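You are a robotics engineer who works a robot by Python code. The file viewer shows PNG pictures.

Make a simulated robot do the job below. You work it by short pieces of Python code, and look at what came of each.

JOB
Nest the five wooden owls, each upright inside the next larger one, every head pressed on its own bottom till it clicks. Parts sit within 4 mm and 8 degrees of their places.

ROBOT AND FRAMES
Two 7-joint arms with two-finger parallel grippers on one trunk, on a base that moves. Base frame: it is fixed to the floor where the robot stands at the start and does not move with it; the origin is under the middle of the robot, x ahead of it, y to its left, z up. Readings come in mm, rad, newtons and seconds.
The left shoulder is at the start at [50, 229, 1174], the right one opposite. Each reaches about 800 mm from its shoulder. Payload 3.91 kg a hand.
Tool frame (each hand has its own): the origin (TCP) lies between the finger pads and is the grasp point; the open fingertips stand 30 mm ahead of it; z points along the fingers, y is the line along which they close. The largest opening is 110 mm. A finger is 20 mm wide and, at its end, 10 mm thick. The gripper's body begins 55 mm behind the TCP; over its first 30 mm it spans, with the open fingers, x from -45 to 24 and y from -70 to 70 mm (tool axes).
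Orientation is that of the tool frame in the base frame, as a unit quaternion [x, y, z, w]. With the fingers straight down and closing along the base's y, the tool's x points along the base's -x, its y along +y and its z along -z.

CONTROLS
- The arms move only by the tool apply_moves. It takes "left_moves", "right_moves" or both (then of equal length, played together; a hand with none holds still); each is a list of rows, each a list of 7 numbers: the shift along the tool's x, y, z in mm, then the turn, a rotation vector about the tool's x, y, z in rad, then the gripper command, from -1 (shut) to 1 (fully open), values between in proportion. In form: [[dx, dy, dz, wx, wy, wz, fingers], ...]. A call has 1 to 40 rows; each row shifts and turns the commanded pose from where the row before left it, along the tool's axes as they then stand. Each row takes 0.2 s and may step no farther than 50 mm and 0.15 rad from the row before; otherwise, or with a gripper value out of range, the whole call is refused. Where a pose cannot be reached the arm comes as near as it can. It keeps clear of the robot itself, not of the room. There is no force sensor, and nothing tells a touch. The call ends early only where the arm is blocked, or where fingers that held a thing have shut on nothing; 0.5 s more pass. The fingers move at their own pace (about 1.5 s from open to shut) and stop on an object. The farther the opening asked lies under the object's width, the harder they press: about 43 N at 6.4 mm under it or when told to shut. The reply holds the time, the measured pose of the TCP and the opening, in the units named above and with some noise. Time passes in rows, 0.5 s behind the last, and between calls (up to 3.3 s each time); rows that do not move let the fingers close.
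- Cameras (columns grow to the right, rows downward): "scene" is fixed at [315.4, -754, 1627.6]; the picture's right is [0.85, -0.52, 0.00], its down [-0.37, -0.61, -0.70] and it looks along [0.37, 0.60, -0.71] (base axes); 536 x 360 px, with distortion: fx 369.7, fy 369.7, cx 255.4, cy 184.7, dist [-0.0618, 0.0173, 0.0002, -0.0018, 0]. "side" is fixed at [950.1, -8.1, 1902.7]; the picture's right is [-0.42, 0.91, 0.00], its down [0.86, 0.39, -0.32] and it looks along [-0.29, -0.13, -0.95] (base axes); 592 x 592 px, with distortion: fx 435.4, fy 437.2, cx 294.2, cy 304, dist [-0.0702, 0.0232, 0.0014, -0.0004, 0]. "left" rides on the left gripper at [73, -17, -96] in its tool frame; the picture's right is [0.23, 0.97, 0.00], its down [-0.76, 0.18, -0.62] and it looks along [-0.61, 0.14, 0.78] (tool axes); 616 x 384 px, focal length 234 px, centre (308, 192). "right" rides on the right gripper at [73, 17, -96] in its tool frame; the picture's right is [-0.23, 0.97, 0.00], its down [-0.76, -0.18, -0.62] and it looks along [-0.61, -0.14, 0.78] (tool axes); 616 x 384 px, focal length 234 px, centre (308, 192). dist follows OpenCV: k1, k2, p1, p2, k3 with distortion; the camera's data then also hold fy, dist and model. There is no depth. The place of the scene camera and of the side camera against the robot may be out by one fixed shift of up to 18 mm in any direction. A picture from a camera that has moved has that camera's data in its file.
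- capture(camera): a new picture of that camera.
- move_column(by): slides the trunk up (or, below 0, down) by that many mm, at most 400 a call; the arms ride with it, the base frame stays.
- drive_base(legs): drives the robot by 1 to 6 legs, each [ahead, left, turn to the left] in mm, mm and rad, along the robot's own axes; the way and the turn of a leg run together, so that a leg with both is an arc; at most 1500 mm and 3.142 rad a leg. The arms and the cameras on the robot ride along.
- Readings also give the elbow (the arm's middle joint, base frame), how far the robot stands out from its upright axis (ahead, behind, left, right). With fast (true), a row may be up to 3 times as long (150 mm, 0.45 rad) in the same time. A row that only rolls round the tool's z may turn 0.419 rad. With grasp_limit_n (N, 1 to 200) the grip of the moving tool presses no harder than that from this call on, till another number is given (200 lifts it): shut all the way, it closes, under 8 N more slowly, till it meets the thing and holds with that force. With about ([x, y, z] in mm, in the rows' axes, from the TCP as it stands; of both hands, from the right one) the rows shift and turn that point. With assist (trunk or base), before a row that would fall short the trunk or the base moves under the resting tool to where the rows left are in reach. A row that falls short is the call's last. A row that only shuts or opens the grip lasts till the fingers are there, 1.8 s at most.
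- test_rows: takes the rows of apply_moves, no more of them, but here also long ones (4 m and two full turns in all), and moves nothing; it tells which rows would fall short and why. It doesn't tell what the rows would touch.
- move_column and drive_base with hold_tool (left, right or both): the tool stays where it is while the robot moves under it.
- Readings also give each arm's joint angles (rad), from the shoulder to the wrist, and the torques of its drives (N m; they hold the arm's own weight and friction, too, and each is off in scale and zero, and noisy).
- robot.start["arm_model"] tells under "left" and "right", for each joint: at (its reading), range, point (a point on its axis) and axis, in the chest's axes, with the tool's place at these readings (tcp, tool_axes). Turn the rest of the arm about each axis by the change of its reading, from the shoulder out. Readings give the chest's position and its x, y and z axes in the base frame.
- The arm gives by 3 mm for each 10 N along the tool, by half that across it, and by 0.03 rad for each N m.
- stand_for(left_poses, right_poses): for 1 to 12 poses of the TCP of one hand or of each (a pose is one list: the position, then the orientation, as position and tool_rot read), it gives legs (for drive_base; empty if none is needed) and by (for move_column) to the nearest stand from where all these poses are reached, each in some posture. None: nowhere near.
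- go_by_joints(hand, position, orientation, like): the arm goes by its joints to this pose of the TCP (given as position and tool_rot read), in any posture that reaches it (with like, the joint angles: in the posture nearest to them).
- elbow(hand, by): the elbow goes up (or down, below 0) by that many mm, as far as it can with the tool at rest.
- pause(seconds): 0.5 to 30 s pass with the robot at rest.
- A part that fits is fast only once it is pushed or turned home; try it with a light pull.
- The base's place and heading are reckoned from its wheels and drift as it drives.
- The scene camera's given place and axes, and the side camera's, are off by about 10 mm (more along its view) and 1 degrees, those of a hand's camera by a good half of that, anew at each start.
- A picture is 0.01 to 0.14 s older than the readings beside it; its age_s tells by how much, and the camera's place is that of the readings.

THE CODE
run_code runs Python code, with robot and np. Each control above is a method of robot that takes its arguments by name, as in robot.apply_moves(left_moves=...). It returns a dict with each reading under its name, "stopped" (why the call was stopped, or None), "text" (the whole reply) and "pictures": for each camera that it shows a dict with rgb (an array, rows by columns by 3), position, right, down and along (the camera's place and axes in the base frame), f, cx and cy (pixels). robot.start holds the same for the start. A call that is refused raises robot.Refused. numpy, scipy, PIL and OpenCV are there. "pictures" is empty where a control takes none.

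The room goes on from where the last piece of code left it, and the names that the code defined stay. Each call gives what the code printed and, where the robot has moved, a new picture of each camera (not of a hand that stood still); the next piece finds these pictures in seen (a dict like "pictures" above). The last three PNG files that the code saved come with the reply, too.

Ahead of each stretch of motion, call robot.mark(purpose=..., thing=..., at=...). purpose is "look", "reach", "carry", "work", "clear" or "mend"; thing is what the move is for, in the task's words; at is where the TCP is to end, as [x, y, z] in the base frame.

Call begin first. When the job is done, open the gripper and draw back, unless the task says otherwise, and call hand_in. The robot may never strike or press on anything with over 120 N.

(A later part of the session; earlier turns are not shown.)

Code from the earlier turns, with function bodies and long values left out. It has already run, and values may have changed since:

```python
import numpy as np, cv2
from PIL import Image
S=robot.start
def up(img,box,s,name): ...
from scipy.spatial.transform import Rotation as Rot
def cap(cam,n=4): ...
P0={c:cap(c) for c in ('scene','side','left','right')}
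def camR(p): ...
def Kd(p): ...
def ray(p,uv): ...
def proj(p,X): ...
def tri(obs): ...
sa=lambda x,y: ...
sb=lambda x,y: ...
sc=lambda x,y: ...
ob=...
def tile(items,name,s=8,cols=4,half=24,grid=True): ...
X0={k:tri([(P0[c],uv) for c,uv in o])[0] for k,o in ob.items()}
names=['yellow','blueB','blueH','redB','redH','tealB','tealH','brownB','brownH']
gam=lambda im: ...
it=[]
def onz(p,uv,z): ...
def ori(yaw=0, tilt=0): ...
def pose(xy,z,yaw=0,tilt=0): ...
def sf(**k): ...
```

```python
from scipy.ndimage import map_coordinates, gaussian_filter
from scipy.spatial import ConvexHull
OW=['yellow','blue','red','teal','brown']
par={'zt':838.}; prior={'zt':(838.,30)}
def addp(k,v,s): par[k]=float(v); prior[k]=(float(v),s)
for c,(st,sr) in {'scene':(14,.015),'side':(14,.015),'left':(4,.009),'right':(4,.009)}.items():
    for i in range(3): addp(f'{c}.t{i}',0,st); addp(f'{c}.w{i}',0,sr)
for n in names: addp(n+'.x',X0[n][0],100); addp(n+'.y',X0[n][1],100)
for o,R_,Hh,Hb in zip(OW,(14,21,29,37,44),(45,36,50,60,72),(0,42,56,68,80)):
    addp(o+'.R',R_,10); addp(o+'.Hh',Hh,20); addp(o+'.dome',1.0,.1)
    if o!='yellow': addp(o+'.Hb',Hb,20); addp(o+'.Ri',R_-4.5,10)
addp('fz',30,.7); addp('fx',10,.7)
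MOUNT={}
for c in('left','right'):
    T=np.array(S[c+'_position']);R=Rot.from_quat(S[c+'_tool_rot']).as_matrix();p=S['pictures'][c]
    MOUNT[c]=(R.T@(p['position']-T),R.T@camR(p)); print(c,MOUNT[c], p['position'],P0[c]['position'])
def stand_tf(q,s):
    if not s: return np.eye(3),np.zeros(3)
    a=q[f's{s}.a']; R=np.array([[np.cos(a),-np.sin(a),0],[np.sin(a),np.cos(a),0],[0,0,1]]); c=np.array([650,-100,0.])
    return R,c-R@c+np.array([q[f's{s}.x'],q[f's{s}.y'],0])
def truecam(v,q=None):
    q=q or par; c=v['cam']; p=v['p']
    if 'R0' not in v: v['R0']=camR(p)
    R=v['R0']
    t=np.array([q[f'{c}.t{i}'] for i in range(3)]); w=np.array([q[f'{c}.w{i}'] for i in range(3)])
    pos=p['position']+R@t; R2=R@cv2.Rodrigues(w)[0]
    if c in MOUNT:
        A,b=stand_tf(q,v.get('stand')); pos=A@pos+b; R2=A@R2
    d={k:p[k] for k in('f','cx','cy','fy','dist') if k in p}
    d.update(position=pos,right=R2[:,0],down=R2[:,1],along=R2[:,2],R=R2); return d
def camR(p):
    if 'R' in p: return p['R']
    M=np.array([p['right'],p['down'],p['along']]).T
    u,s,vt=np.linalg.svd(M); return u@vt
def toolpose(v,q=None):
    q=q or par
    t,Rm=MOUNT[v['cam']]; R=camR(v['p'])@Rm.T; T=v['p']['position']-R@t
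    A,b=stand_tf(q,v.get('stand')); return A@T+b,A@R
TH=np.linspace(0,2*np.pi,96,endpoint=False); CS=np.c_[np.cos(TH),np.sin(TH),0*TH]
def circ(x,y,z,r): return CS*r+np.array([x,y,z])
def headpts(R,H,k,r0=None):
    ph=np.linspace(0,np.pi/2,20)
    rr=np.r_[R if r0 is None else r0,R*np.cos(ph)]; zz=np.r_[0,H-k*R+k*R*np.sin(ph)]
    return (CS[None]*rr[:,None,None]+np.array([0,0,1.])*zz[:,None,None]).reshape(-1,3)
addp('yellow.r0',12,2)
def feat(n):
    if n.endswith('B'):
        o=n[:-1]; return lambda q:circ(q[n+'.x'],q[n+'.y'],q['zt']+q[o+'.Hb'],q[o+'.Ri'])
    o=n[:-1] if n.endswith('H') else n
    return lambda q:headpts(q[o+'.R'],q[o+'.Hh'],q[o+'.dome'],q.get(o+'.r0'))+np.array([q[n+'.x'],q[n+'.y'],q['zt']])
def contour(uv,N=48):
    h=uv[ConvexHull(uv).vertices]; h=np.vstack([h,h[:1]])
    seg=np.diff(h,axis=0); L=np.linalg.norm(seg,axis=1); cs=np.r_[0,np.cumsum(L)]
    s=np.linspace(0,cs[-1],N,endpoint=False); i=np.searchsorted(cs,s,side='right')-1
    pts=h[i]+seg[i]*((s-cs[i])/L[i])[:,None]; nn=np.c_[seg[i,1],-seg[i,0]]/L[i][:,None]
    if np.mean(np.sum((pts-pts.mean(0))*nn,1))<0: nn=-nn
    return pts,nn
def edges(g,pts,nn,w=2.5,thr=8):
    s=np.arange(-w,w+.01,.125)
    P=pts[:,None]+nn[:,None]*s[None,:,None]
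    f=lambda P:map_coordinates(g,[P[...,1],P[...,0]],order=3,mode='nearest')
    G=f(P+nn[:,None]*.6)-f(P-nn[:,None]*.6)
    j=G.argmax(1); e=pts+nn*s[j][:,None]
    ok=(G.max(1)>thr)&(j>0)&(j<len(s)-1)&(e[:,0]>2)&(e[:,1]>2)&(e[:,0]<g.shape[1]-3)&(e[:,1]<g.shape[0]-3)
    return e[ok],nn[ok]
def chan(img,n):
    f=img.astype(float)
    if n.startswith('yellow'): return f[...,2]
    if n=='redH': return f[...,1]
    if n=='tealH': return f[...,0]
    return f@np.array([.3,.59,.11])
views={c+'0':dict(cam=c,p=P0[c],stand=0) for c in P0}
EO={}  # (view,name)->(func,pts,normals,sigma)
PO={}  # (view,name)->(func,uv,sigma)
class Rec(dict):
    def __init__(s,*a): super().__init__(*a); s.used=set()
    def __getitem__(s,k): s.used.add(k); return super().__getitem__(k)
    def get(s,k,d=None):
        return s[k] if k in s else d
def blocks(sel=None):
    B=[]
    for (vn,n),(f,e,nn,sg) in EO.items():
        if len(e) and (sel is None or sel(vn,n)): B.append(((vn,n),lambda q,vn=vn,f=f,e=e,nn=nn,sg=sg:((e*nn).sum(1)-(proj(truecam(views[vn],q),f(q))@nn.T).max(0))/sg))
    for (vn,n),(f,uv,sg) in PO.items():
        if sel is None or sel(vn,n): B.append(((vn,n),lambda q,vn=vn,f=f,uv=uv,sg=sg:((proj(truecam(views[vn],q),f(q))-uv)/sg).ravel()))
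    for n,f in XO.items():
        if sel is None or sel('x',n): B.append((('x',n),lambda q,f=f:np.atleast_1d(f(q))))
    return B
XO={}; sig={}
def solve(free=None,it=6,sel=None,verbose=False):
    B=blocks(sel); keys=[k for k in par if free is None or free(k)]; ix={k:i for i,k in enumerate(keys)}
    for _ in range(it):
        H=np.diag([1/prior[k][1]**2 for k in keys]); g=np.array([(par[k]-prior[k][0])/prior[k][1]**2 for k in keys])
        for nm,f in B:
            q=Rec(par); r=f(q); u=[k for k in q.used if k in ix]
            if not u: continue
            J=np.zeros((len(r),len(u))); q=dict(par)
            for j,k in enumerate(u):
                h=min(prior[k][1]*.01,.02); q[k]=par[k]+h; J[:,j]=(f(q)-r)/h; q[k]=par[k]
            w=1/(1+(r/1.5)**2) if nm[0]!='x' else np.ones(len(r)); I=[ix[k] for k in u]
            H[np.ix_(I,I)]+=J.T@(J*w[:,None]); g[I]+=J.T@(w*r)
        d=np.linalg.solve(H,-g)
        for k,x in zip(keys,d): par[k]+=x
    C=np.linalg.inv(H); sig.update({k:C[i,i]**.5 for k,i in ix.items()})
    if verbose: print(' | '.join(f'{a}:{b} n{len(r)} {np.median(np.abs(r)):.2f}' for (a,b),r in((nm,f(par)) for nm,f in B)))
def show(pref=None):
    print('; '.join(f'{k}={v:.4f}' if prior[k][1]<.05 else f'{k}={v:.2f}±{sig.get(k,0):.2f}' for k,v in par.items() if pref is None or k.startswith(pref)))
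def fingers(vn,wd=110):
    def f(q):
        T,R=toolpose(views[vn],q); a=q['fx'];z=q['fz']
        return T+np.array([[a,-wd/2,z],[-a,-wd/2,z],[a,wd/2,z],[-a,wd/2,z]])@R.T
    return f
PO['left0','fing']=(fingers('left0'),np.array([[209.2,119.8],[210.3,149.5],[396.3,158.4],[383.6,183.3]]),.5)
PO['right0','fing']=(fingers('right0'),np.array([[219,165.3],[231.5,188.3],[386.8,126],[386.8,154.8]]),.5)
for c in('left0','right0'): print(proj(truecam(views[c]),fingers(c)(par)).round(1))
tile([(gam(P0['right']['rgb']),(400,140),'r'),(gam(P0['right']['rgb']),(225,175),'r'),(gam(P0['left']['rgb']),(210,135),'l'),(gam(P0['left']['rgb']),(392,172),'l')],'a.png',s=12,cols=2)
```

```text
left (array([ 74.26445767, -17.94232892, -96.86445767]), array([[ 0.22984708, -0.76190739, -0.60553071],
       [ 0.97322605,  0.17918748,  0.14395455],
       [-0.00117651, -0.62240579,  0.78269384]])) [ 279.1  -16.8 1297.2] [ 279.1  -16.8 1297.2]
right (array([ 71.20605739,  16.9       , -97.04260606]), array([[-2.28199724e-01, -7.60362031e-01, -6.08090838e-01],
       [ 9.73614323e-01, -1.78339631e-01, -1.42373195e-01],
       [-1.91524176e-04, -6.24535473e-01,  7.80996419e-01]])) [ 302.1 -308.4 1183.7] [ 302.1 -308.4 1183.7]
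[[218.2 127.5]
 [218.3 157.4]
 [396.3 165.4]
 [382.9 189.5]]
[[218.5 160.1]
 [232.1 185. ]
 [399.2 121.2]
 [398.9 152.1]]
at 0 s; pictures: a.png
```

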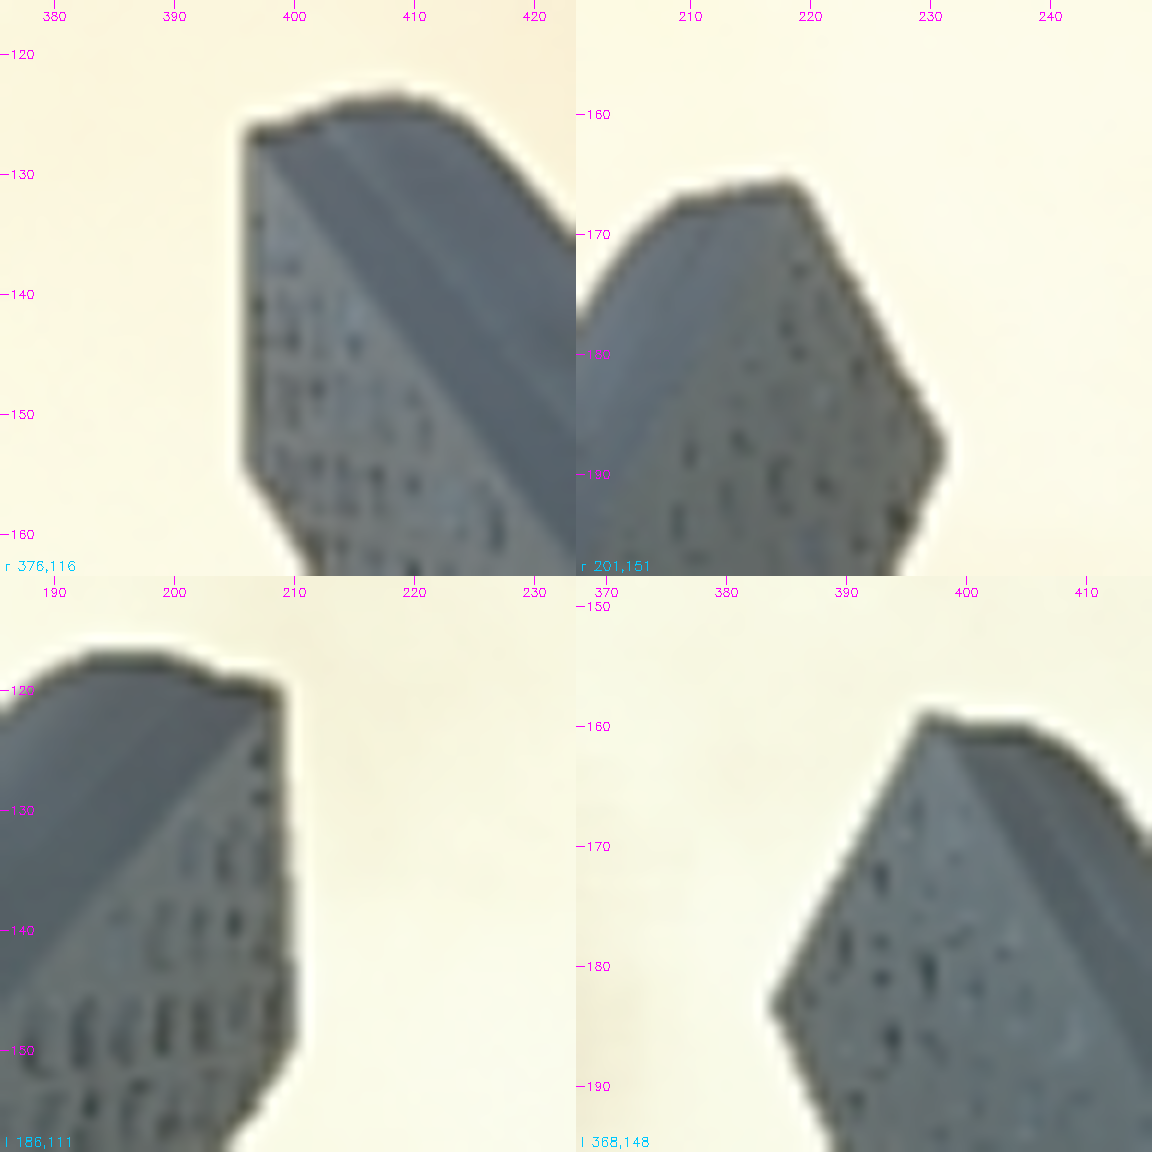

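```python
a=robot.capture(camera='right')['pictures']['right']; b=robot.capture(camera='right')['pictures']['right']
print(np.abs(a['rgb'].astype(int)-b['rgb']).mean(),a['position'],b['position'],a['along'],b['along'])
for c,s in(('left',-1),('right',1)):
    r=np.array([-.228*s,.9737,0]); al=np.array([-.6075,-.1422*s,.7815]); 
    MOUNT[c]=(np.array([73,17.*s,-96]),camR(dict(right=r,down=np.cross(al,r),along=al)))
    print(toolpose(views[c+'0']))
PO['right0','fing']=(fingers('right0'),np.array([[219,165.3],[231.5,188.3],[395.8,125.8],[395.7,154.5]]),.5)
# rough start from the clicked centres
def cen(n):
    if n.endswith('B'): return lambda q:np.array([q[n+'.x'],q[n+'.y'],q['zt']+q[n[:-1]+'.Hb']])
    o=n[:-1] if n.endswith('H') else n
    return lambda q:np.array([q[n+'.x'],q[n+'.y'],q['zt']+q[o+'.Hh']*.42])
for n in names:
    for c,uv in ob[n]: PO[c+'0',n+'c']=(cen(n),np.array(uv),.5 if n.endswith('B') else 1.5)
# table edges
for k,v in dict(x0=430,x1=1080,y0=-628,y1=378).items(): addp('tab.'+k,v,50)
addp('tab.a',0,.03)
def tabpts(q):
    a=q['tab.a']; R=np.array([[np.cos(a),-np.sin(a),0],[np.sin(a),np.cos(a),0],[0,0,1]])
    return np.array([[q['tab.x0'],q['tab.y0'],q['zt']],[q['tab.x0'],q['tab.y1'],q['zt']],[q['tab.x1'],q['tab.y0'],q['zt']],[q['tab.x1'],q['tab.y1'],q['zt']]])@R.T
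for i in range(4):
    for c,uv in ob[f'c{i+1}']: PO[c+'0',f'c{i}']=(lambda q,i=i:tabpts(q)[i],np.array(uv),1.)
solve(verbose=True); show()
def extract(vn,n,w=2.5,f=None,key=None,N=48,sg=.5,keep=None,g=None,thr=8):
    f=f or feat(n); v=views[vn]
    pts,nn=contour(proj(truecam(v),f(par)),N)
    if keep is not None: m=keep(pts,nn); pts,nn=pts[m],nn[m]
    e,nn=edges(chan(v['p']['rgb'],n) if g is None else g,pts,nn,w,thr); EO[vn,key or n]=(f,e,nn,sg)
def overlay(keys,name,cols=4,size=400,extra=None):
    ts=[]
    for vn,ns in keys:
        ns=[ns] if isinstance(ns,str) else ns
        v=views[vn]; cam=truecam(v)
        uvs=[proj(cam,(EO[vn,n][0] if (vn,n) in EO else feat(n))(par)) for n in ns]; al=np.vstack(uvs)
        c=(al.min(0)+al.max(0))/2; half=(al.max(0)-al.min(0)).max()*.65+4; s=size/(2*half)
        M=np.array([[s,0,size/2-c[0]*s],[0,s,size/2-c[1]*s]])
        im=cv2.warpAffine(v['p']['rgb'],M,(size,size),flags=cv2.INTER_CUBIC)
        for n,uv in zip(ns,uvs):
            h=uv[ConvexHull(uv).vertices]*s+M[:,2]
            cv2.polylines(im,[(h*16).astype(np.int32)],True,(0,255,0),1,cv2.LINE_AA,4)
            if (vn,n) in EO:
                for e in EO[vn,n][1]*s+M[:,2]: cv2.circle(im,(int(round(e[0])),int(round(e[1]))),2,(255,0,255),-1)
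        cv2.putText(im,f'{vn} {ns[0]}',(4,14),0,.5,(0,0,255),1); ts.append(im)
    while len(ts)%cols: ts.append(np.zeros_like(ts[0]))
    Image.fromarray(np.vstack([np.hstack(ts[i:i+cols]) for i in range(0,len(ts),cols)])).save(name)
for w in (3,2,1.5):
    for n in names:
        for c,uv in ob[n]: extract(c+'0',n,w,N=32); PO.pop((c+'0',n+'c'),None)
    solve(it=4)
solve(it=1,verbose=True); show()
overlay(list(EO),'a.png',cols=6,size=280)
```

```text
2.125663724296537 [ 302.1 -308.4 1183.7] [ 302.1 -308.4 1183.7] [ 0.6096 -0.1424 -0.7798] [ 0.6096 -0.1424 -0.7798]
(array([3.51894502e+02, 7.17156020e-02, 1.20102149e+03]), array([[-9.99997680e-01,  7.76177704e-05, -2.15258263e-03],
       [ 8.03625273e-05,  9.99999184e-01, -1.27504229e-03],
       [ 2.15248191e-03, -1.27521232e-03, -9.99996870e-01]]))
(array([ 375.36584255, -325.41808966, 1087.90594517]), array([[-9.99996017e-01,  2.29667189e-04,  2.81289185e-03],
       [ 2.29629210e-04,  9.99999974e-01, -1.38247438e-05],
       [-2.81289495e-03, -1.31787666e-05, -9.99996044e-01]]))
left0:fing n8 0.33 | right0:fing n8 0.31 | side0:yellowc n2 0.18 | scene0:yellowc n2 0.23 | right0:yellowc n2 0.32 | side0:blueBc n2 0.25 | scene0:blueBc n2 0.45 | left0:blueBc n2 0.33 | side0:blueHc n2 0.05 | scene0:blueHc n2 0.11 | left0:blueHc n2 0.09 | side0:redBc n2 0.03 | scene0:redBc n2 0.34 | left0:redBc n2 0.21 | side0:redHc n2 0.20 | scene0:redHc n2 0.09 | left0:redHc n2 0.18 | side0:tealBc n2 0.27 | scene0:tealBc n2 0.39 | side0:tealHc n2 0.05 | scene0:tealHc n2 0.11 | side0:brownBc n2 0.75 | scene0:brownBc n2 0.44 | left0:brownBc n2 0.38 | side0:brownHc n2 0.04 | scene0:brownHc n2 0.04 | side0:c0 n2 0.04 | right0:c0 n2 0.31 | side0:c1 n2 0.85 | left0:c1 n2 0.37 | side0:c2 n2 0.19 | scene0:c2 n2 0.34 | side0:c3 n2 0.14 | scene0:c3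 n2 0.95
zt=843.20±5.38; scene.t0=6.73±6.81; scene.w0=0.0023; scene.t1=7.83±7.16; scene.w1=0.0008; scene.t2=-7.62±6.74; scene.w2=-0.0060; side.t0=-7.75±6.36; side.w0=0.0046; side.t1=1.97±7.69; side.w1=-0.0086; side.t2=6.31±7.55; side.w2=0.0103; left.t0=2.00±0.74; left.w0=0.0013; left.t1=2.74±0.97; left.w1=-0.0017; left.t2=4.90±0.66; left.w2=0.0067; right.t0=0.43±1.13; right.w0=0.0002; right.t1=0.20±1.20; right.w1=0.0040; right.t2=-1.99±0.70; right.w2=0.0091; yellow.x=580.87±4.52; yellow.y=-276.41±2.74; blueB.x=655.28±4.43; blueB.y=-67.11±1.99; blueH.x=680.54±5.63; blueH.y=292.91±5.49; redB.x=632.79±4.13; redB.y=-509.69±4.44; redH.x=778.35±5.95; redH.y=-571.58±5.47; tealB.x=957.28±7.07; tealB.y=-10.72±2.86; tealH.x=784.14±6.22; tealH.y=5.42±4.04; brownB.x=589.06±4.08; brownB.y=135.88±2.99; brownH.x=729.45±5.68; brownH.y=-266.46±3.96; yellow.R=14.00±10.00; yellow.Hh=61.13±9.46; yellow.dome=1.00±0.10; blue.R=21.00±10.00; blue.Hh=40.57±10.85; blue.dome=1.00±0.10; blue.Hb=41.80±2.71; blue.Ri=16.50±10.00; red.R=29.00±10.00; red.Hh=52.76±9.15; red.dome=1.00±0.10; red.Hb=52.36±2.88; red.Ri=24.50±10.00; teal.R=37.00±10.00; teal.Hh=64.51±12.64; teal.dome=1.00±0.10; teal.Hb=64.05±3.41; teal.Ri=32.50±10.00; brown.R=44.00±10.00; brown.Hh=75.00±11.59; brown.dome=1.00±0.10; brown.Hb=74.17±2.93; brown.Ri=39.50±10.00; fz=29.97±0.68; fx=9.47±0.13; yellow.r0=12.00±2.00; tab.x0=436.52±2.63; tab.x1=1079.58±8.42; tab.y0=-631.20±6.18; tab.y1=368.53±6.02; tab.a=-0.0121
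side0:yellow n32 0.39 | scene0:yellow n32 0.32 | right0:yellow n29 0.18 | side0:blueB n32 0.19 | scene0:blueB n32 0.23 | left0:blueB n32 0.24 | side0:blueH n30 0.27 | scene0:blueH n31 0.20 | left0:blueH n29 0.32 | side0:redB n32 0.21 | scene0:redB n32 0.13 | left0:redB n32 0.19 | side0:redH n31 0.27 | scene0:redH n31 0.26 | left0:redH n30 0.33 | side0:tealB n32 0.20 | scene0:tealB n32 0.27 | side0:tealH n32 0.43 | scene0:tealH n32 0.21 | side0:brownB n32 0.21 | scene0:brownB n31 0.21 | left0:brownB n32 0.23 | side0:brownH n30 0.24 | scene0:brownH n31 0.21 | left0:fing n8 0.36 | right0:fing n8 0.35 | side0:c0 n2 0.52 | right0:c0 n2 2.01 | side0:c1 n2 1.16 | left0:c1 n2 0.57 | side0:c2 n2 0.29 | scene0:c2 n2 0.82 | side0:c3 n2 0.57 | scene0:c3 n2 0.76
zt=847.17±2.68; scene.t0=9.58±3.64; scene.w0=0.0112; scene.t1=18.10±2.53; scene.w1=0.0013; scene.t2=-8.91±3.68; scene.w2=-0.0098; side.t0=-10.79±3.28; side.w0=0.0003; side.t1=-1.23±4.99; side.w1=-0.0079; side.t2=3.13±4.31; side.w2=0.0083; left.t0=2.37±0.35; left.w0=0.0028; left.t1=2.97±0.64; left.w1=-0.0039; left.t2=4.96±0.65; left.w2=0.0056; right.t0=0.75±0.96; right.w0=0.0053; right.t1=0.93±0.87; right.w1=0.0022; right.t2=-1.89±0.69; right.w2=0.0079; yellow.x=582.96±2.13; yellow.y=-278.21±1.38; blueB.x=656.91±2.31; blueB.y=-68.74±0.96; blueH.x=681.65±2.55; blueH.y=293.15±2.29; redB.x=635.34±2.60; redB.y=-513.89±2.47; redH.x=782.11±3.34; redH.y=-574.57±2.85; tealB.x=959.77±3.75; tealB.y=-12.44±1.69; tealH.x=785.68±2.93; tealH.y=2.96±1.35; brownB.x=589.38±1.97; brownB.y=134.72±1.37; brownH.x=732.11±2.78; brownH.y=-269.28±1.54; yellow.R=14.32±0.35; yellow.Hh=43.24±0.97; yellow.dome=1.00±0.09; blue.R=21.28±0.28; blue.Hh=36.73±0.95; blue.dome=1.00±0.08; blue.Hb=38.09±0.57; blue.Ri=16.33±0.17; red.R=28.33±0.27; red.Hh=48.96±0.80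; red.dome=0.94±0.06; red.Hb=48.45±0.63; red.Ri=23.57±0.17; teal.R=33.61±0.30; teal.Hh=66.42±1.35; teal.dome=0.97±0.08; teal.Hb=62.26±1.15; teal.Ri=30.39±0.24; brown.R=42.17±0.33; brown.Hh=79.34±1.73; brown.dome=1.00±0.08; brown.Hb=73.08±0.77; brown.Ri=37.68±0.25; fz=29.98±0.68; fx=9.45±0.13; yellow.r0=11.83±0.24; tab.x0=438.25±1.89; tab.x1=1082.12±4.65; tab.y0=-633.37±4.32; tab.y1=365.60±3.45; tab.a=-0.0100
at 0 s; pictures: a.png
```

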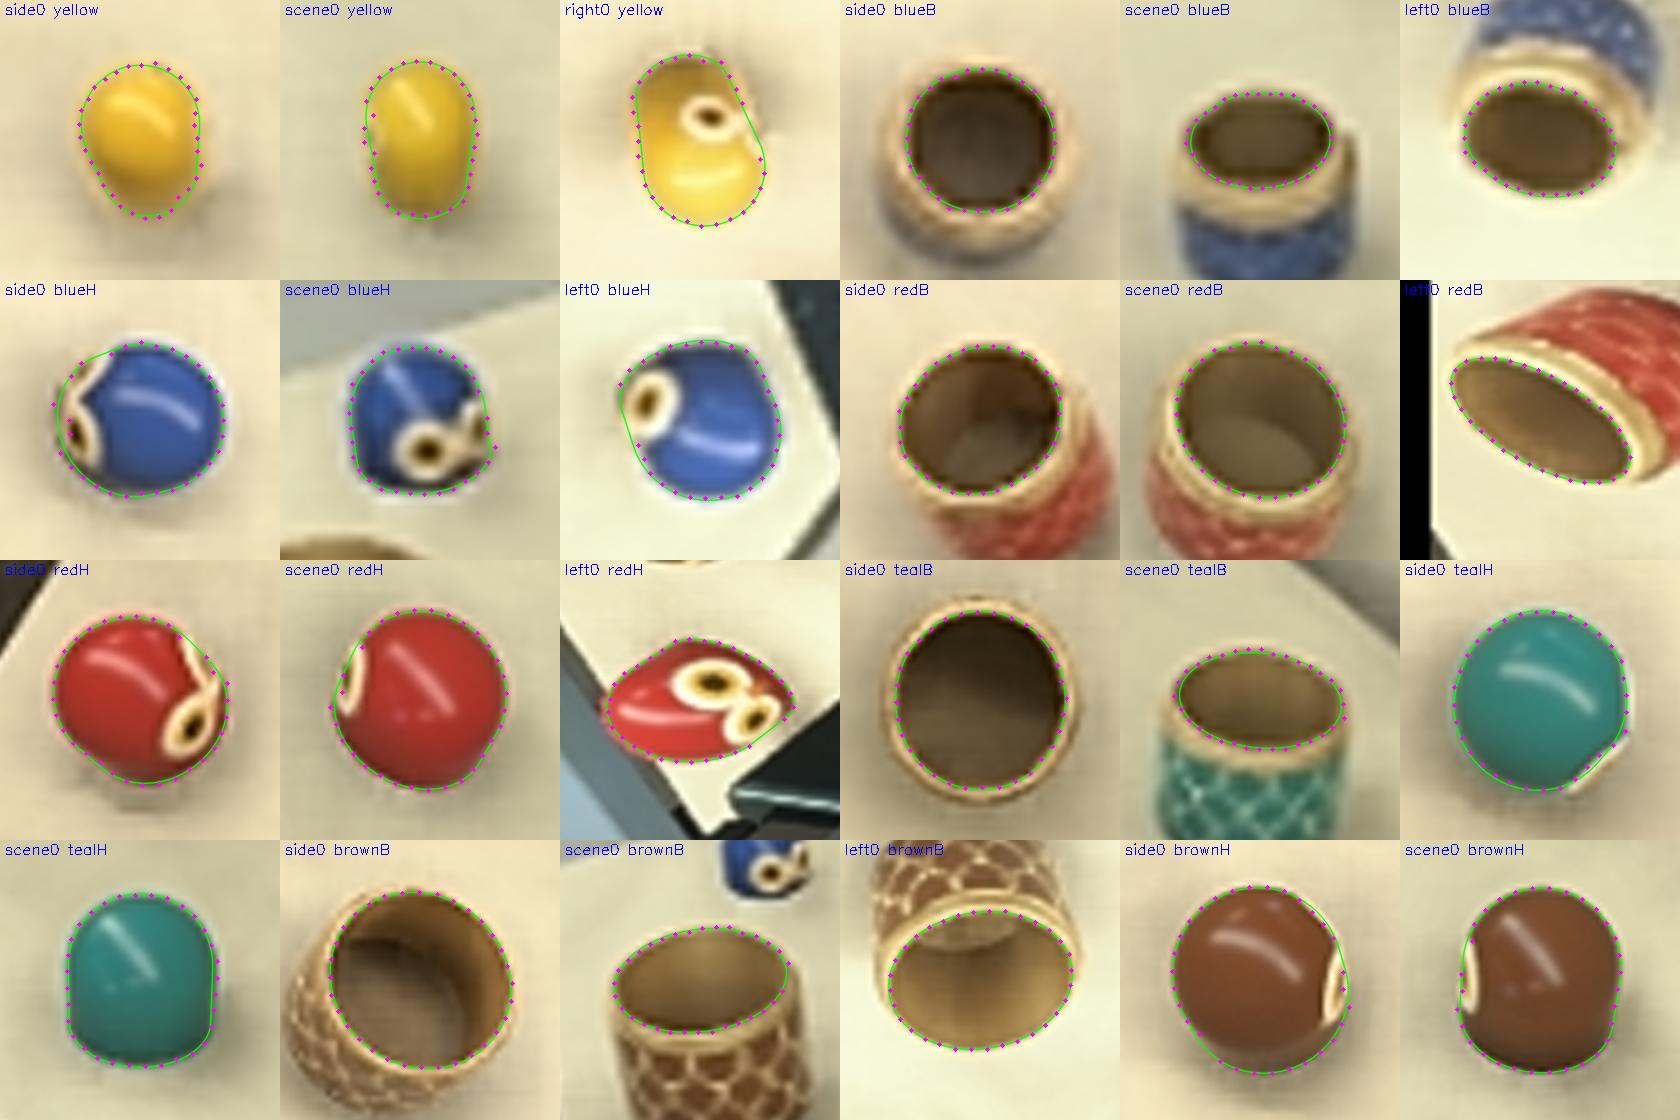

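```python
def xy(n): return np.array([par[n+'.x'],par[n+'.y']])
def rows_between(poses,T0,R0):
    rows=[];T,R=np.array(T0,float),R0
    for Tn,Rn,g in poses:
        rows.append([*map(float,R.inv().apply(np.array(Tn)-T)),*map(float,(R.inv()*Rn).as_rotvec()),float(g)]); T,R=np.array(Tn,float),Rn
    return rows
def torobot(st,T,R):
    Rb=Rot.from_euler('z',st[2],degrees=True)
    return Rb.inv().apply(np.array(T)-[st[0],st[1],0]),Rb.inv()*R
seq=[('yellow',980,-20),('yellow',900,-20),('yellow',960,-20),('blueB',960,30),('blueB',915,30),('blueB',990,30),('blueH',990,80),('blueH',885,80),('blueH',990,80),('blueB',990,40),('blueB',910,40),('blueB',1020,40),('redB',1020,-45),('redB',925,-45),('redB',980,-45),('redH',980,-50),('redH',890,-50),('redH',960,-50),('redB',960,-45),('redB',925,-45),('redB',1030,-45),('tealB',1030,40),('tealB',940,40)]
seq2=[('tealB',1030,40),('tealB',940,40),('tealB',1000,40),('tealH',1000,70),('tealH',890,70),('tealH',970,70),('tealB',970,50),('tealB',935,50),('tealB',1040,50),('brownB',1040,50),('brownB',950,50),('brownB',1020,50),('brownH',1020,-25),('brownH',895,-25),('brownH',1030,-25),('brownB',1030,50),('brownB',950,50)]
for st in [(235,0,35),(225,-30,45)]:
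  for sq in (seq,seq2):
    ps=[(*torobot(st,[*xy(n),z],ori(yw)),1) for n,z,yw in sq]
    try:
        r=robot.test_rows(right_moves=rows_between(ps,[374,-325.2,1087.5],ori()))
        print(st,r['text'])
    except Exception as e: print('ERR',e)
for z in (700,800,900): print(onz(P0['side'],(385,112),z),onz(P0['side'],(498,140),z))
```

```text
(235, 0, 35) right hand would fall short: row 1, 2, 3, 4 (row 1: joint 4 at its end (1 is at the shoulder); short by 90.0 mm and 0.297 rad; another posture of the arm reaches the last pose; with assist the robot looks for a place from which the rows are in reach)
(235, 0, 35) right hand would fall short: row 2, 3, 7, 8, 9, 10, 11, 12, 16, 17 (row 2: joint 1, 2 at its end (1 is at the shoulder); short by 34.0 mm and 0.0 rad; another posture of the arm reaches the last pose; with assist the robot looks for a place from which the rows are in reach)
(225, -30, 45) right hand would fall short: row 1, 2, 3, 4, 13, 14, 15, 16, 21, 22 (row 1: joint 4 at its end (1 is at the shoulder); short by 152.0 mm and 0.506 rad; another posture of the arm reaches the last pose; with assist the robot looks for a place from which the rows are in reach)
(225, -30, 45) every row is in reach
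[-199.54403404 -184.26516853  700.        ] [-256.47314225  211.9903218   700.        ]
[-103.95543887 -169.61769464  800.        ] [-156.15110498  193.69063594  800.        ]
[  -8.36684371 -154.97022074  900.        ] [-55.82906771 175.39095009 900.        ]
at 0 s; pictures: scene, side
```

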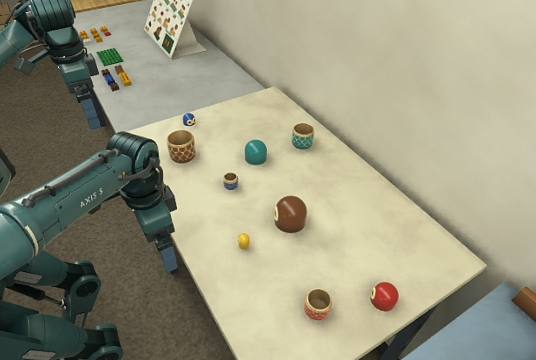

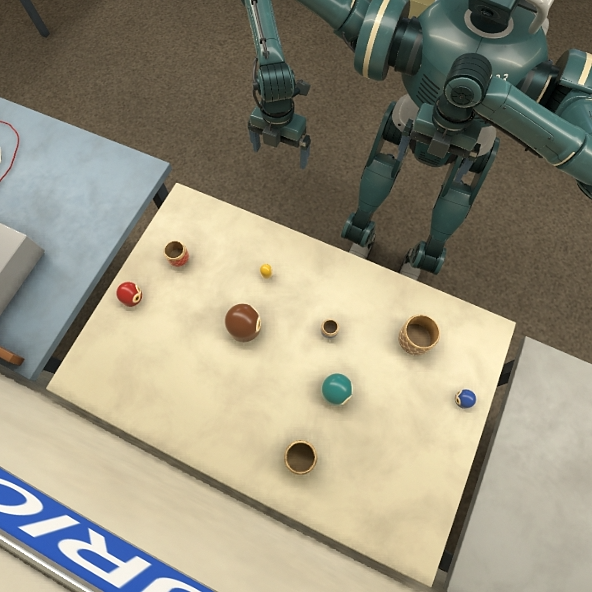

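```python
import time
def shoulder(st,hand='right'):
    return np.array(st[:2])+Rot.from_euler('z',st[2],degrees=True).apply([50,-229 if hand=='right' else 229,0])[:2]
def stand_from_sh(sx,sy,h,hand='right'):
    o=shoulder((0,0,h),hand); return (round(sx-o[0]),round(sy-o[1]),h)
def tst(st,sq,hand='right',dz=0):
    ps=[(*torobot(st,[*(xy(n) if isinstance(n,str) else n),z-dz],ori(yw)),1) for n,z,yw in sq]
    rows=rows_between(ps,[374,-325.2,1087.5] if hand=='right' else [352,0,1201],ori())
    k={hand+'_moves':rows}
    if hand=='right': k['left_moves']=[[0,300,0,0,0,0,1]]+[[0,0,0,0,0,0,1]]*(len(rows)-1)
    try: return robot.test_rows(**k)['text'].split('; with assist')[0]
    except Exception as e: return 'ERR '+str(e)
A=[('yellow',980,-10),('yellow',900,-10),('yellow',960,-10),('blueB',960,30),('blueB',915,30),('blueB',990,30),('blueH',990,80),('blueH',885,80),('blueH',990,80),('blueB',990,40),('blueB',910,40),('blueB',1000,40),('redB',1000,-35),('redB',925,-35),('redB',980,-35)]
B=[('redB',980,-35),('redH',980,-50),('redH',890,-50),('redH',960,-50),('redB',960,-45),('redB',925,-45),('redB',1030,-45),('tealB',1030,40),('tealB',940,40),('tealB',1000,40),('tealH',1000,70),('tealH',890,70),('tealH',970,70),('tealB',970,50),('tealB',935,50),('tealB',1040,50),('brownB',1040,50),('brownB',950,50),('brownB',1020,50),('brownH',1020,-25),('brownH',895,-25)]
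t=time.time()
for sh in [(290,-90),(330,-110),(360,-120)]:
    for h in (15,30,45,60):
        st=stand_from_sh(*sh,h); print('A',sh,st,tst(st,A))
for sh in [(410,-150),(420,-200)]:
    for h in (30,40,50,60):
        st=stand_from_sh(*sh,h); print('B',sh,st,tst(st,B))
print(time.time()-t)
```

```text
A (290, -90) (182, 118, 15) every row is in reach
A (290, -90) (132, 83, 30) every row is in reach
A (290, -90) (93, 37, 45) every row is in reach
A (290, -90) (67, -19, 60) right hand would fall short: row 8, 9 (row 8: joint 1, 2 at its end (1 is at the shoulder); short by 68.0 mm and 0.0 rad; another posture of the arm reaches the last pose
A (330, -110) (222, 98, 15) every row is in reach
A (330, -110) (172, 63, 30) every row is in reach
A (330, -110) (133, 17, 45) every row is in reach
A (330, -110) (107, -39, 60) right hand would fall short: row 8, 9, 13, 14, 15 (row 8: joint 1, 2 at its end (1 is at the shoulder); short by 75.0 mm and 0.0 rad; another posture of the arm reaches the last pose
A (360, -120) (252, 88, 15) every row is in reach
A (360, -120) (202, 53, 30) every row is in reach
A (360, -120) (163, 7, 45) every row is in reach
A (360, -120) (137, -49, 60) right hand would fall short: row 8, 9 (row 8: joint 1, 2 at its end (1 is at the shoulder); short by 79.0 mm and 0.0 rad; another posture of the arm reaches the last pose
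B (410, -150) (252, 23, 30) every row is in reach
B (410, -150) (224, -7, 40) right hand would fall short: row 15 (row 15: joint 1, 2 at its end (1 is at the shoulder); short by 8.0 mm and 0.0 rad; another posture of the arm reaches the last pose
B (410, -150) (202, -41, 50) right hand would fall short: row 7, 8 (row 7: joint 1, 6 at its end (1 is at the shoulder); short by 25.0 mm and 0.0 rad; another posture of the arm reaches the last pose
B (410, -150) (187, -79, 60) right hand would fall short: row 1, 2, 3, 4, 5, 6, 7, 8 (row 1: joint 2, 6 at its end (1 is at the shoulder); short by 269.0 mm and 0.733 rad; another posture of the arm reaches the last pose
B (420, -200) (262, -27, 30) every row is in reach
B (420, -200) (234, -57, 40) right hand would fall short: row 7, 8, 9, 10, 15, 16, 17, 18, 19 (row 7: joint 1, 6 at its end (1 is at the shoulder); short by 20.0 mm and 0.0 rad; another posture of the arm reaches the last pose
B (420, -200) (212, -91, 50) right hand would fall short: row 7, 8, 15 (row 7: joint 1, 6 at its end (1 is at the shoulder); short by 30.0 mm and 0.0 rad; another posture of the arm reaches the last pose
B (420, -200) (197, -129, 60) right hand would fall short: row 1, 2, 3, 4, 5, 6, 7, 8 (row 1: joint 2, 6 at its end (1 is at the shoulder); short by 228.0 mm and 0.681 rad; another posture of the arm reaches the last pose
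26.030336380004883
at 0 s; pictures: scene, side
```

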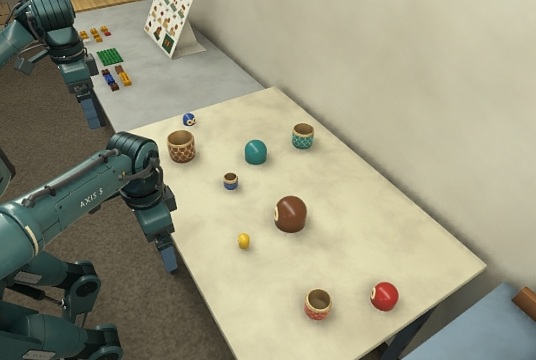

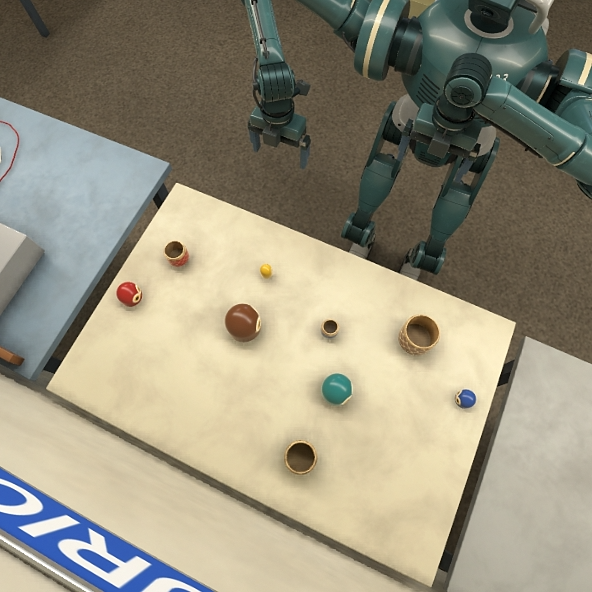

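```python
for sh in [(380,-150),(390,-140),(400,-130),(400,-150)]:
    for h in (20,30):
        st=stand_from_sh(*sh,h); print(sh,st,'A',tst(st,A+B[1:7]),'| B',tst(st,B),[round(np.linalg.norm(xy(n)-sh)) for n in ('yellow','blueB','blueH','redH','tealB')])
```

```text
(380, -150) (255, 48, 20) A every row is in reach | B right hand would fall short: row 8, 9, 10, 11, 12, 14, 15, 16, 17, 18, 19, 20 (row 8: joint 1, 2 at its end (1 is at the shoulder); short by 57.0 mm and 0.14 rad; another posture of the arm reaches the last pose [240, 289, 536, 585, 596]
(380, -150) (222, 23, 30) A every row is in reach | B every row is in reach [240, 289, 536, 585, 596]
(390, -140) (265, 58, 20) A every row is in reach | B every row is in reach [237, 276, 522, 585, 584]
(390, -140) (232, 33, 30) A every row is in reach | B every row is in reach [237, 276, 522, 585, 584]
(400, -130) (275, 68, 20) A right hand would fall short: row 4 (row 4: joint 4 at its end (1 is at the shoulder); short by 179.0 mm and 0.559 rad; another posture of the arm reaches the last pose | B every row is in reach [235, 264, 508, 586, 572]
(400, -130) (242, 43, 30) A right hand would fall short: row 4 (row 4: joint 4 at its end (1 is at the shoulder); short by 179.0 mm and 0.559 rad; another posture of the arm reaches the last pose | B every row is in reach [235, 264, 508, 586, 572]
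(400, -150) (275, 48, 20) A right hand would fall short: row 1, 4 (row 1: joint 4 at its end (1 is at the shoulder); short by 20.0 mm and 0.052 rad; another posture of the arm reaches the last pose | B every row is in reach [223, 269, 525, 571, 576]
(400, -150) (242, 23, 30) A right hand would fall short: row 1, 4 (row 1: joint 4 at its end (1 is at the shoulder); short by 35.0 mm and 0.087 rad; another posture of the arm reaches the last pose | B every row is in reach [223, 269, 525, 571, 576]
at 0 s; pictures: scene, side
```

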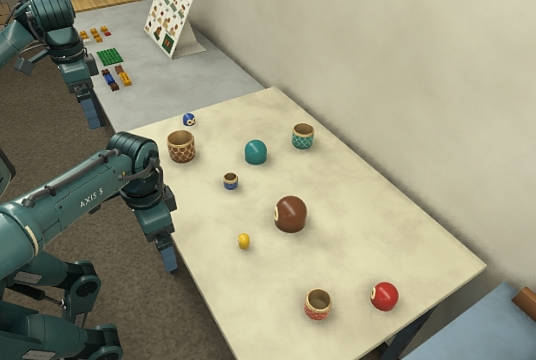

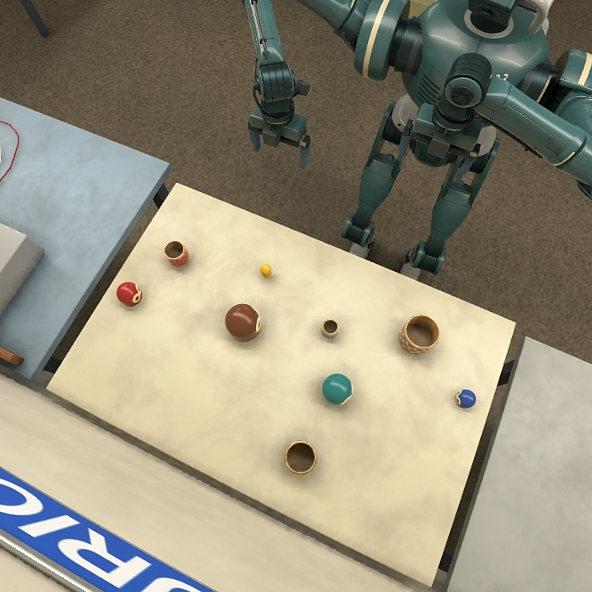

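```python
th=np.radians(28); V=np.array([[np.sin(th),-(1-np.cos(th))],[1-np.cos(th),np.sin(th)]])/th
al=np.linalg.solve(V,[234,36]); print(al)
robot.mark(purpose='reach',thing='smallest (yellow) owl',at=[583,-278,900])
r=robot.drive_base(legs=[[float(al[0]),float(al[1]),float(th)]]); print(r['text']); rd=r
```

```text
[238.1208259  -21.89631453]
t: 2.1
left_position: [553.5, 188.6, 1200.4]
left_tool_rot: [-0.225, 0.974, -0.001, 0.0]
left_width: 110.0
left_joint angles: [1.958, 0.241, -1.297, 1.681, -1.136, 1.869, -1.581]
left_joint torques: [11.7, 0.85, 5.25, -1.47, 0.06, 0.07, -0.04]
left_elbow: [409.2, 432.7, 1294.5]
right_position: [715.2, -94.3, 1087.4]
right_tool_rot: [-0.226, 0.974, -0.001, 0.001]
right_width: 110.2
right_joint angles: [-0.332, 2.149, 0.408, 2.042, 2.07, -1.346, 0.63]
right_joint torques: [7.78, 6.35, 5.48, -2.9, 0.06, 0.13, -0.03]
right_elbow: [561.5, -343.9, 1332.5]
trunk travel left (down, up): [-394.0, 109.0]
robot x, y, heading: [234.6, 33.6, 0.46]
stands out: [421.0, 295.0, 343.0, 559.0]
chest position: [238.3, 32.9, 1174.1]
chest axes: [[0.8985, 0.439, -0.0005], [-0.439, 0.8985, 0.0], [0.0004, 0.0002, 1.0]]
at 2 s; pictures: scene, right, left, side
```

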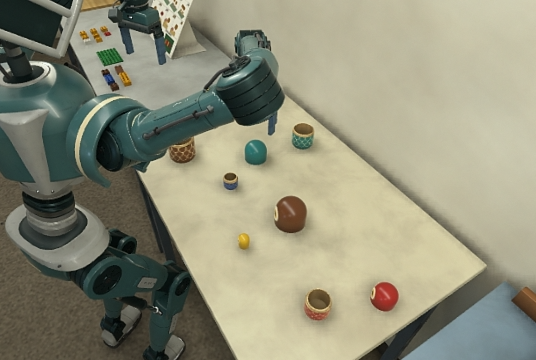

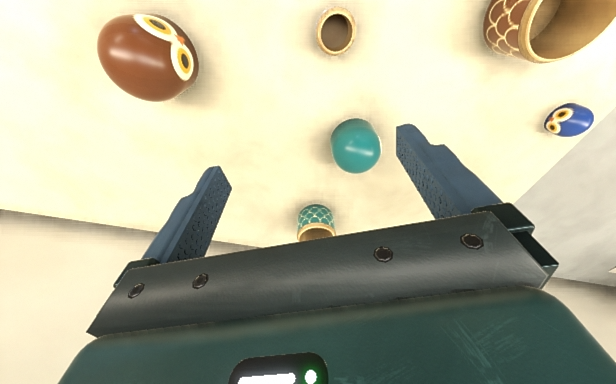

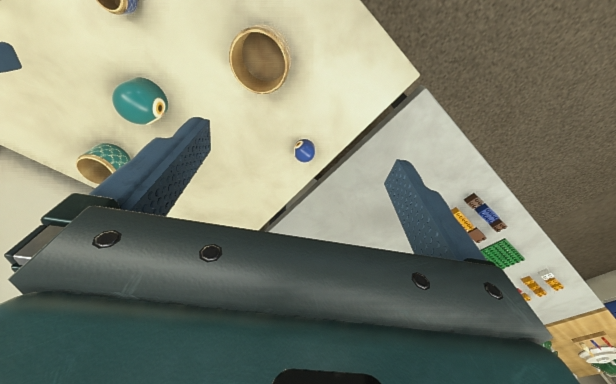

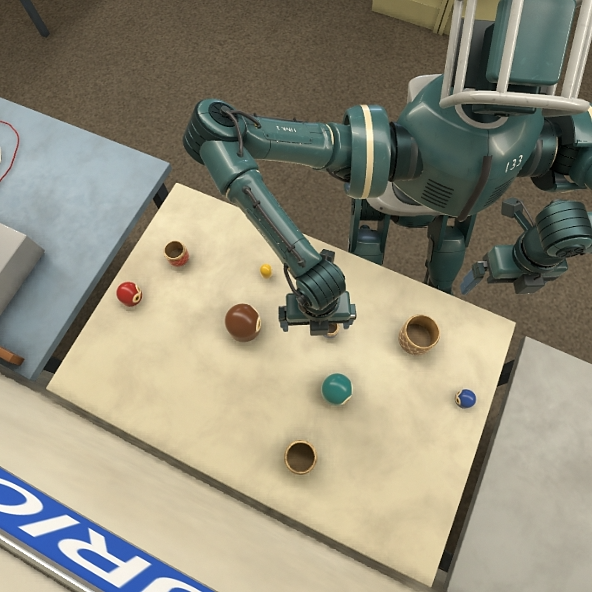

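```python
addp('s1.x',0,8);addp('s1.y',0,10);addp('s1.a',0,.015)
for c in('left0','right0'): views[c]['stand']=1
def viewnoise(vn):
    views[vn]['name']=vn
    for i in range(3): addp(f'v{vn}.t{i}',0,.8); addp(f'v{vn}.w{i}',0,.002)
def toolpose(v,q=None):
    q=q or par
    if 'TR' not in v:
        t,Rm=MOUNT[v['cam']]; R=camR(v['p'])@Rm.T; v['TR']=(v['p']['position']-R@t,R)
    T,R=v['TR']; n=v['name']
    T=T+np.array([q[f'v{n}.t{i}'] for i in range(3)]); R=cv2.Rodrigues(np.array([q[f'v{n}.w{i}'] for i in range(3)]))[0]@R
    A,b=stand_tf(q,v.get('stand')); return A@T+b,A@R
def truecam(v,q=None):
    q=q or par; c=v['cam']; p=v['p']
    if c in MOUNT:
        T,Rt=toolpose(v,q); pos=T+Rt@MOUNT[c][0]; R=Rt@MOUNT[c][1]
    else:
        if 'R0' not in v: v['R0']=camR(p)
        R=v['R0']; pos=p['position']
    t=np.array([q[f'{c}.t{i}'] for i in range(3)]); w=np.array([q[f'{c}.w{i}'] for i in range(3)])
    pos=pos+R@t; R2=R@cv2.Rodrigues(w)[0]
    d={k:p[k] for k in('f','cx','cy','fy','dist') if k in p}
    d['cx']=d['cx']+q['pp'];d['cy']=d['cy']+q['pp']
    d.update(position=pos,right=R2[:,0],down=R2[:,1],along=R2[:,2],R=R2); return d
addp('pp',-.25,.4)
for c in P0: addp(c+'.eb',0,.2)
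def blocks(sel=None):
    B=[]
    for (vn,n),(f,e,nn,sg) in EO.items():
        if len(e) and (sel is None or sel(vn,n)): B.append(((vn,n),lambda q,vn=vn,f=f,e=e,nn=nn,sg=sg:((e*nn).sum(1)-q[views[vn]['cam']+'.eb']-(proj(truecam(views[vn],q),f(q))@nn.T).max(0))/sg))
    for (vn,n),(f,uv,sg) in PO.items():
        if sel is None or sel(vn,n): B.append(((vn,n),lambda q,vn=vn,f=f,uv=uv,sg=sg:((proj(truecam(views[vn],q),f(q))-uv)/sg).ravel()))
    for n,f in XO.items():
        if sel is None or sel('x',n): B.append((('x',n),lambda q,f=f:np.atleast_1d(f(q))))
    return B
for c in('left0','right0'): viewnoise(c)
def pic2tool(c,p):
    t,Rm=MOUNT[c]; R=camR(p)@Rm.T; return p['position']-R@t,R
def newview(c,tag,r=None,n=4):
    vn=c+str(tag); p=cap(c,n); views[vn]=dict(cam=c,p=p,stand=None)
    if c in MOUNT:
        viewnoise(vn); L=[pic2tool(c,p)]
        for pp in ([seen[c]] if c in seen else [])+([r['pictures'][c]] if r and c in r['pictures'] else []):
            x=pic2tool(c,pp)
            if all(np.abs(x[0]-l[0]).max()>1e-3 for l in L) and np.abs(x[0]-L[0][0]).max()<6: L.append(x)
        if r: L.append((np.array(r[c+'_position']),Rot.from_quat(r[c+'_tool_rot']).as_matrix()))
        print(vn,[l[0].round(1).tolist() for l in L])
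        views[vn]['TR']=(np.mean([l[0] for l in L],0),Rot.from_matrix([l[1] for l in L]).mean().as_matrix())
    return vn
newview('right',1,rd);newview('left',1,rd)
L=[('right1',n) for n in('brownH','blueB','tealH','blueH','brownB')]+[('left1',n) for n in('brownB','tealH','blueH')]
for (vn,n),uv in zip(L,[(148,57),(336,32),(355,146),(569,120),None,(260,62),(140,101),(304,150)]):
    if uv:
        f=feat(n); u=proj(truecam(views[vn]),f(par)); c0=(u.min(0)+u.max(0))/2; print(vn,n,c0.round(1),uv)
        PO[vn,n+'c']=(cen(n),proj(truecam(views[vn]),cen(n)(par))[0]+uv-c0,1.)
solve(it=4)
for w in (3,2):
    for vn,n in L: extract(vn,n,w); PO.pop((vn,n+'c'),None)
    solve(it=4)
show(); overlay(L,'a.png')
```

```text
right1 [[716.6, -94.4, 1087.1], [715.2, -94.3, 1087.4]]
left1 [[553.5, 187.1, 1198.9], [553.5, 188.6, 1200.4]]
right1 brownH [154.   61.5] (148, 57)
right1 blueB [341.3  33.7] (336, 32)
right1 tealH [360.3 146.5] (355, 146)
right1 blueH [575.4 118.3] (569, 120)
left1 brownB [261.3  62.1] (260, 62)
left1 tealH [142.6 102.4] (140, 101)
left1 blueH [307.7 150.5] (304, 150)
zt=846.95±1.69; scene.t0=3.01±2.97; scene.w0=0.0097; scene.t1=19.87±2.43; scene.w1=0.0089; scene.t2=-12.13±3.16; scene.w2=-0.0015; side.t0=-17.27±2.84; side.w0=0.0013; side.t1=-4.18±4.33; side.w1=-0.0066; side.t2=6.49±2.69; side.w2=0.0194; left.t0=2.45±0.41; left.w0=0.0061; left.t1=3.26±0.60; left.w1=-0.0053; left.t2=5.08±0.64; left.w2=0.0044; right.t0=0.54±0.47; right.w0=0.0060; right.t1=0.85±0.64; right.w1=0.0022; right.t2=-1.92±0.67; right.w2=0.0076; yellow.x=580.50±1.09; yellow.y=-282.70±1.14; blueB.x=656.87±0.91; blueB.y=-74.34±0.71; blueH.x=685.34±1.19; blueH.y=286.04±1.34; redB.x=630.11±1.46; redB.y=-518.66±1.83; redH.x=776.01±1.71; redH.y=-581.05±2.10; tealB.x=959.48±1.63; tealB.y=-21.71±1.00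; tealH.x=786.05±1.21; tealH.y=-4.35±0.79; brownB.x=591.68±0.83; brownB.y=129.18±0.83; brownH.x=729.22±1.17; brownH.y=-275.56±1.16; yellow.R=14.49±0.37; yellow.Hh=43.37±0.96; yellow.dome=0.99±0.09; blue.R=21.47±0.20; blue.Hh=36.49±0.52; blue.dome=0.99±0.05; blue.Hb=38.10±0.46; blue.Ri=16.63±0.14; red.R=28.42±0.27; red.Hh=49.39±0.80; red.dome=0.93±0.06; red.Hb=48.99±0.54; red.Ri=23.77±0.19; teal.R=34.25±0.21; teal.Hh=67.19±0.89; teal.dome=1.01±0.05; teal.Hb=62.06±0.97; teal.Ri=30.55±0.24; brown.R=42.35±0.23; brown.Hh=80.13±0.94; brown.dome=1.01±0.04; brown.Hb=73.04±0.54; brown.Ri=37.83±0.17; fz=29.98±0.68; fx=9.44±0.13; yellow.r0=11.83±0.26; tab.x0=439.24±1.73; tab.x1=1081.83±2.51; tab.y0=-631.50±3.42; tab.y1=365.92±3.04; tab.a=-0.0212; s1.x=0.56±1.49; s1.y=-5.78±1.27; s1.a=-0.0121; pp=-0.31±0.28; scene.eb=-0.02±0.05; side.eb=-0.12±0.06; left.eb=-0.15±0.07; right.eb=0.02±0.11; vleft0.t0=0.43±0.74; vleft0.w0=0.0007; vleft0.t1=-0.10±0.73; vleft0.w1=0.0004; vleft0.t2=-0.64±0.66; vleft0.w2=-0.0000; vright0.t0=-0.42±0.74; vright0.w0=-0.0003; vright0.t1=0.06±0.73; vright0.w1=0.0010; vright0.t2=-0.22±0.73; vright0.w2=0.0006; vright1.t0=0.19±0.70; vright1.w0=0.0005; vright1.t1=0.27±0.71; vright1.w1=-0.0007; vright1.t2=0.25±0.66; vright1.w2=0.0001; vleft1.t0=-0.18±0.70; vleft1.w0=-0.0009; vleft1.t1=-0.09±0.72; vleft1.w1=-0.0005; vleft1.t2=0.63±0.66; vleft1.w2=0.0001
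at 2 s; pictures: a.png
```

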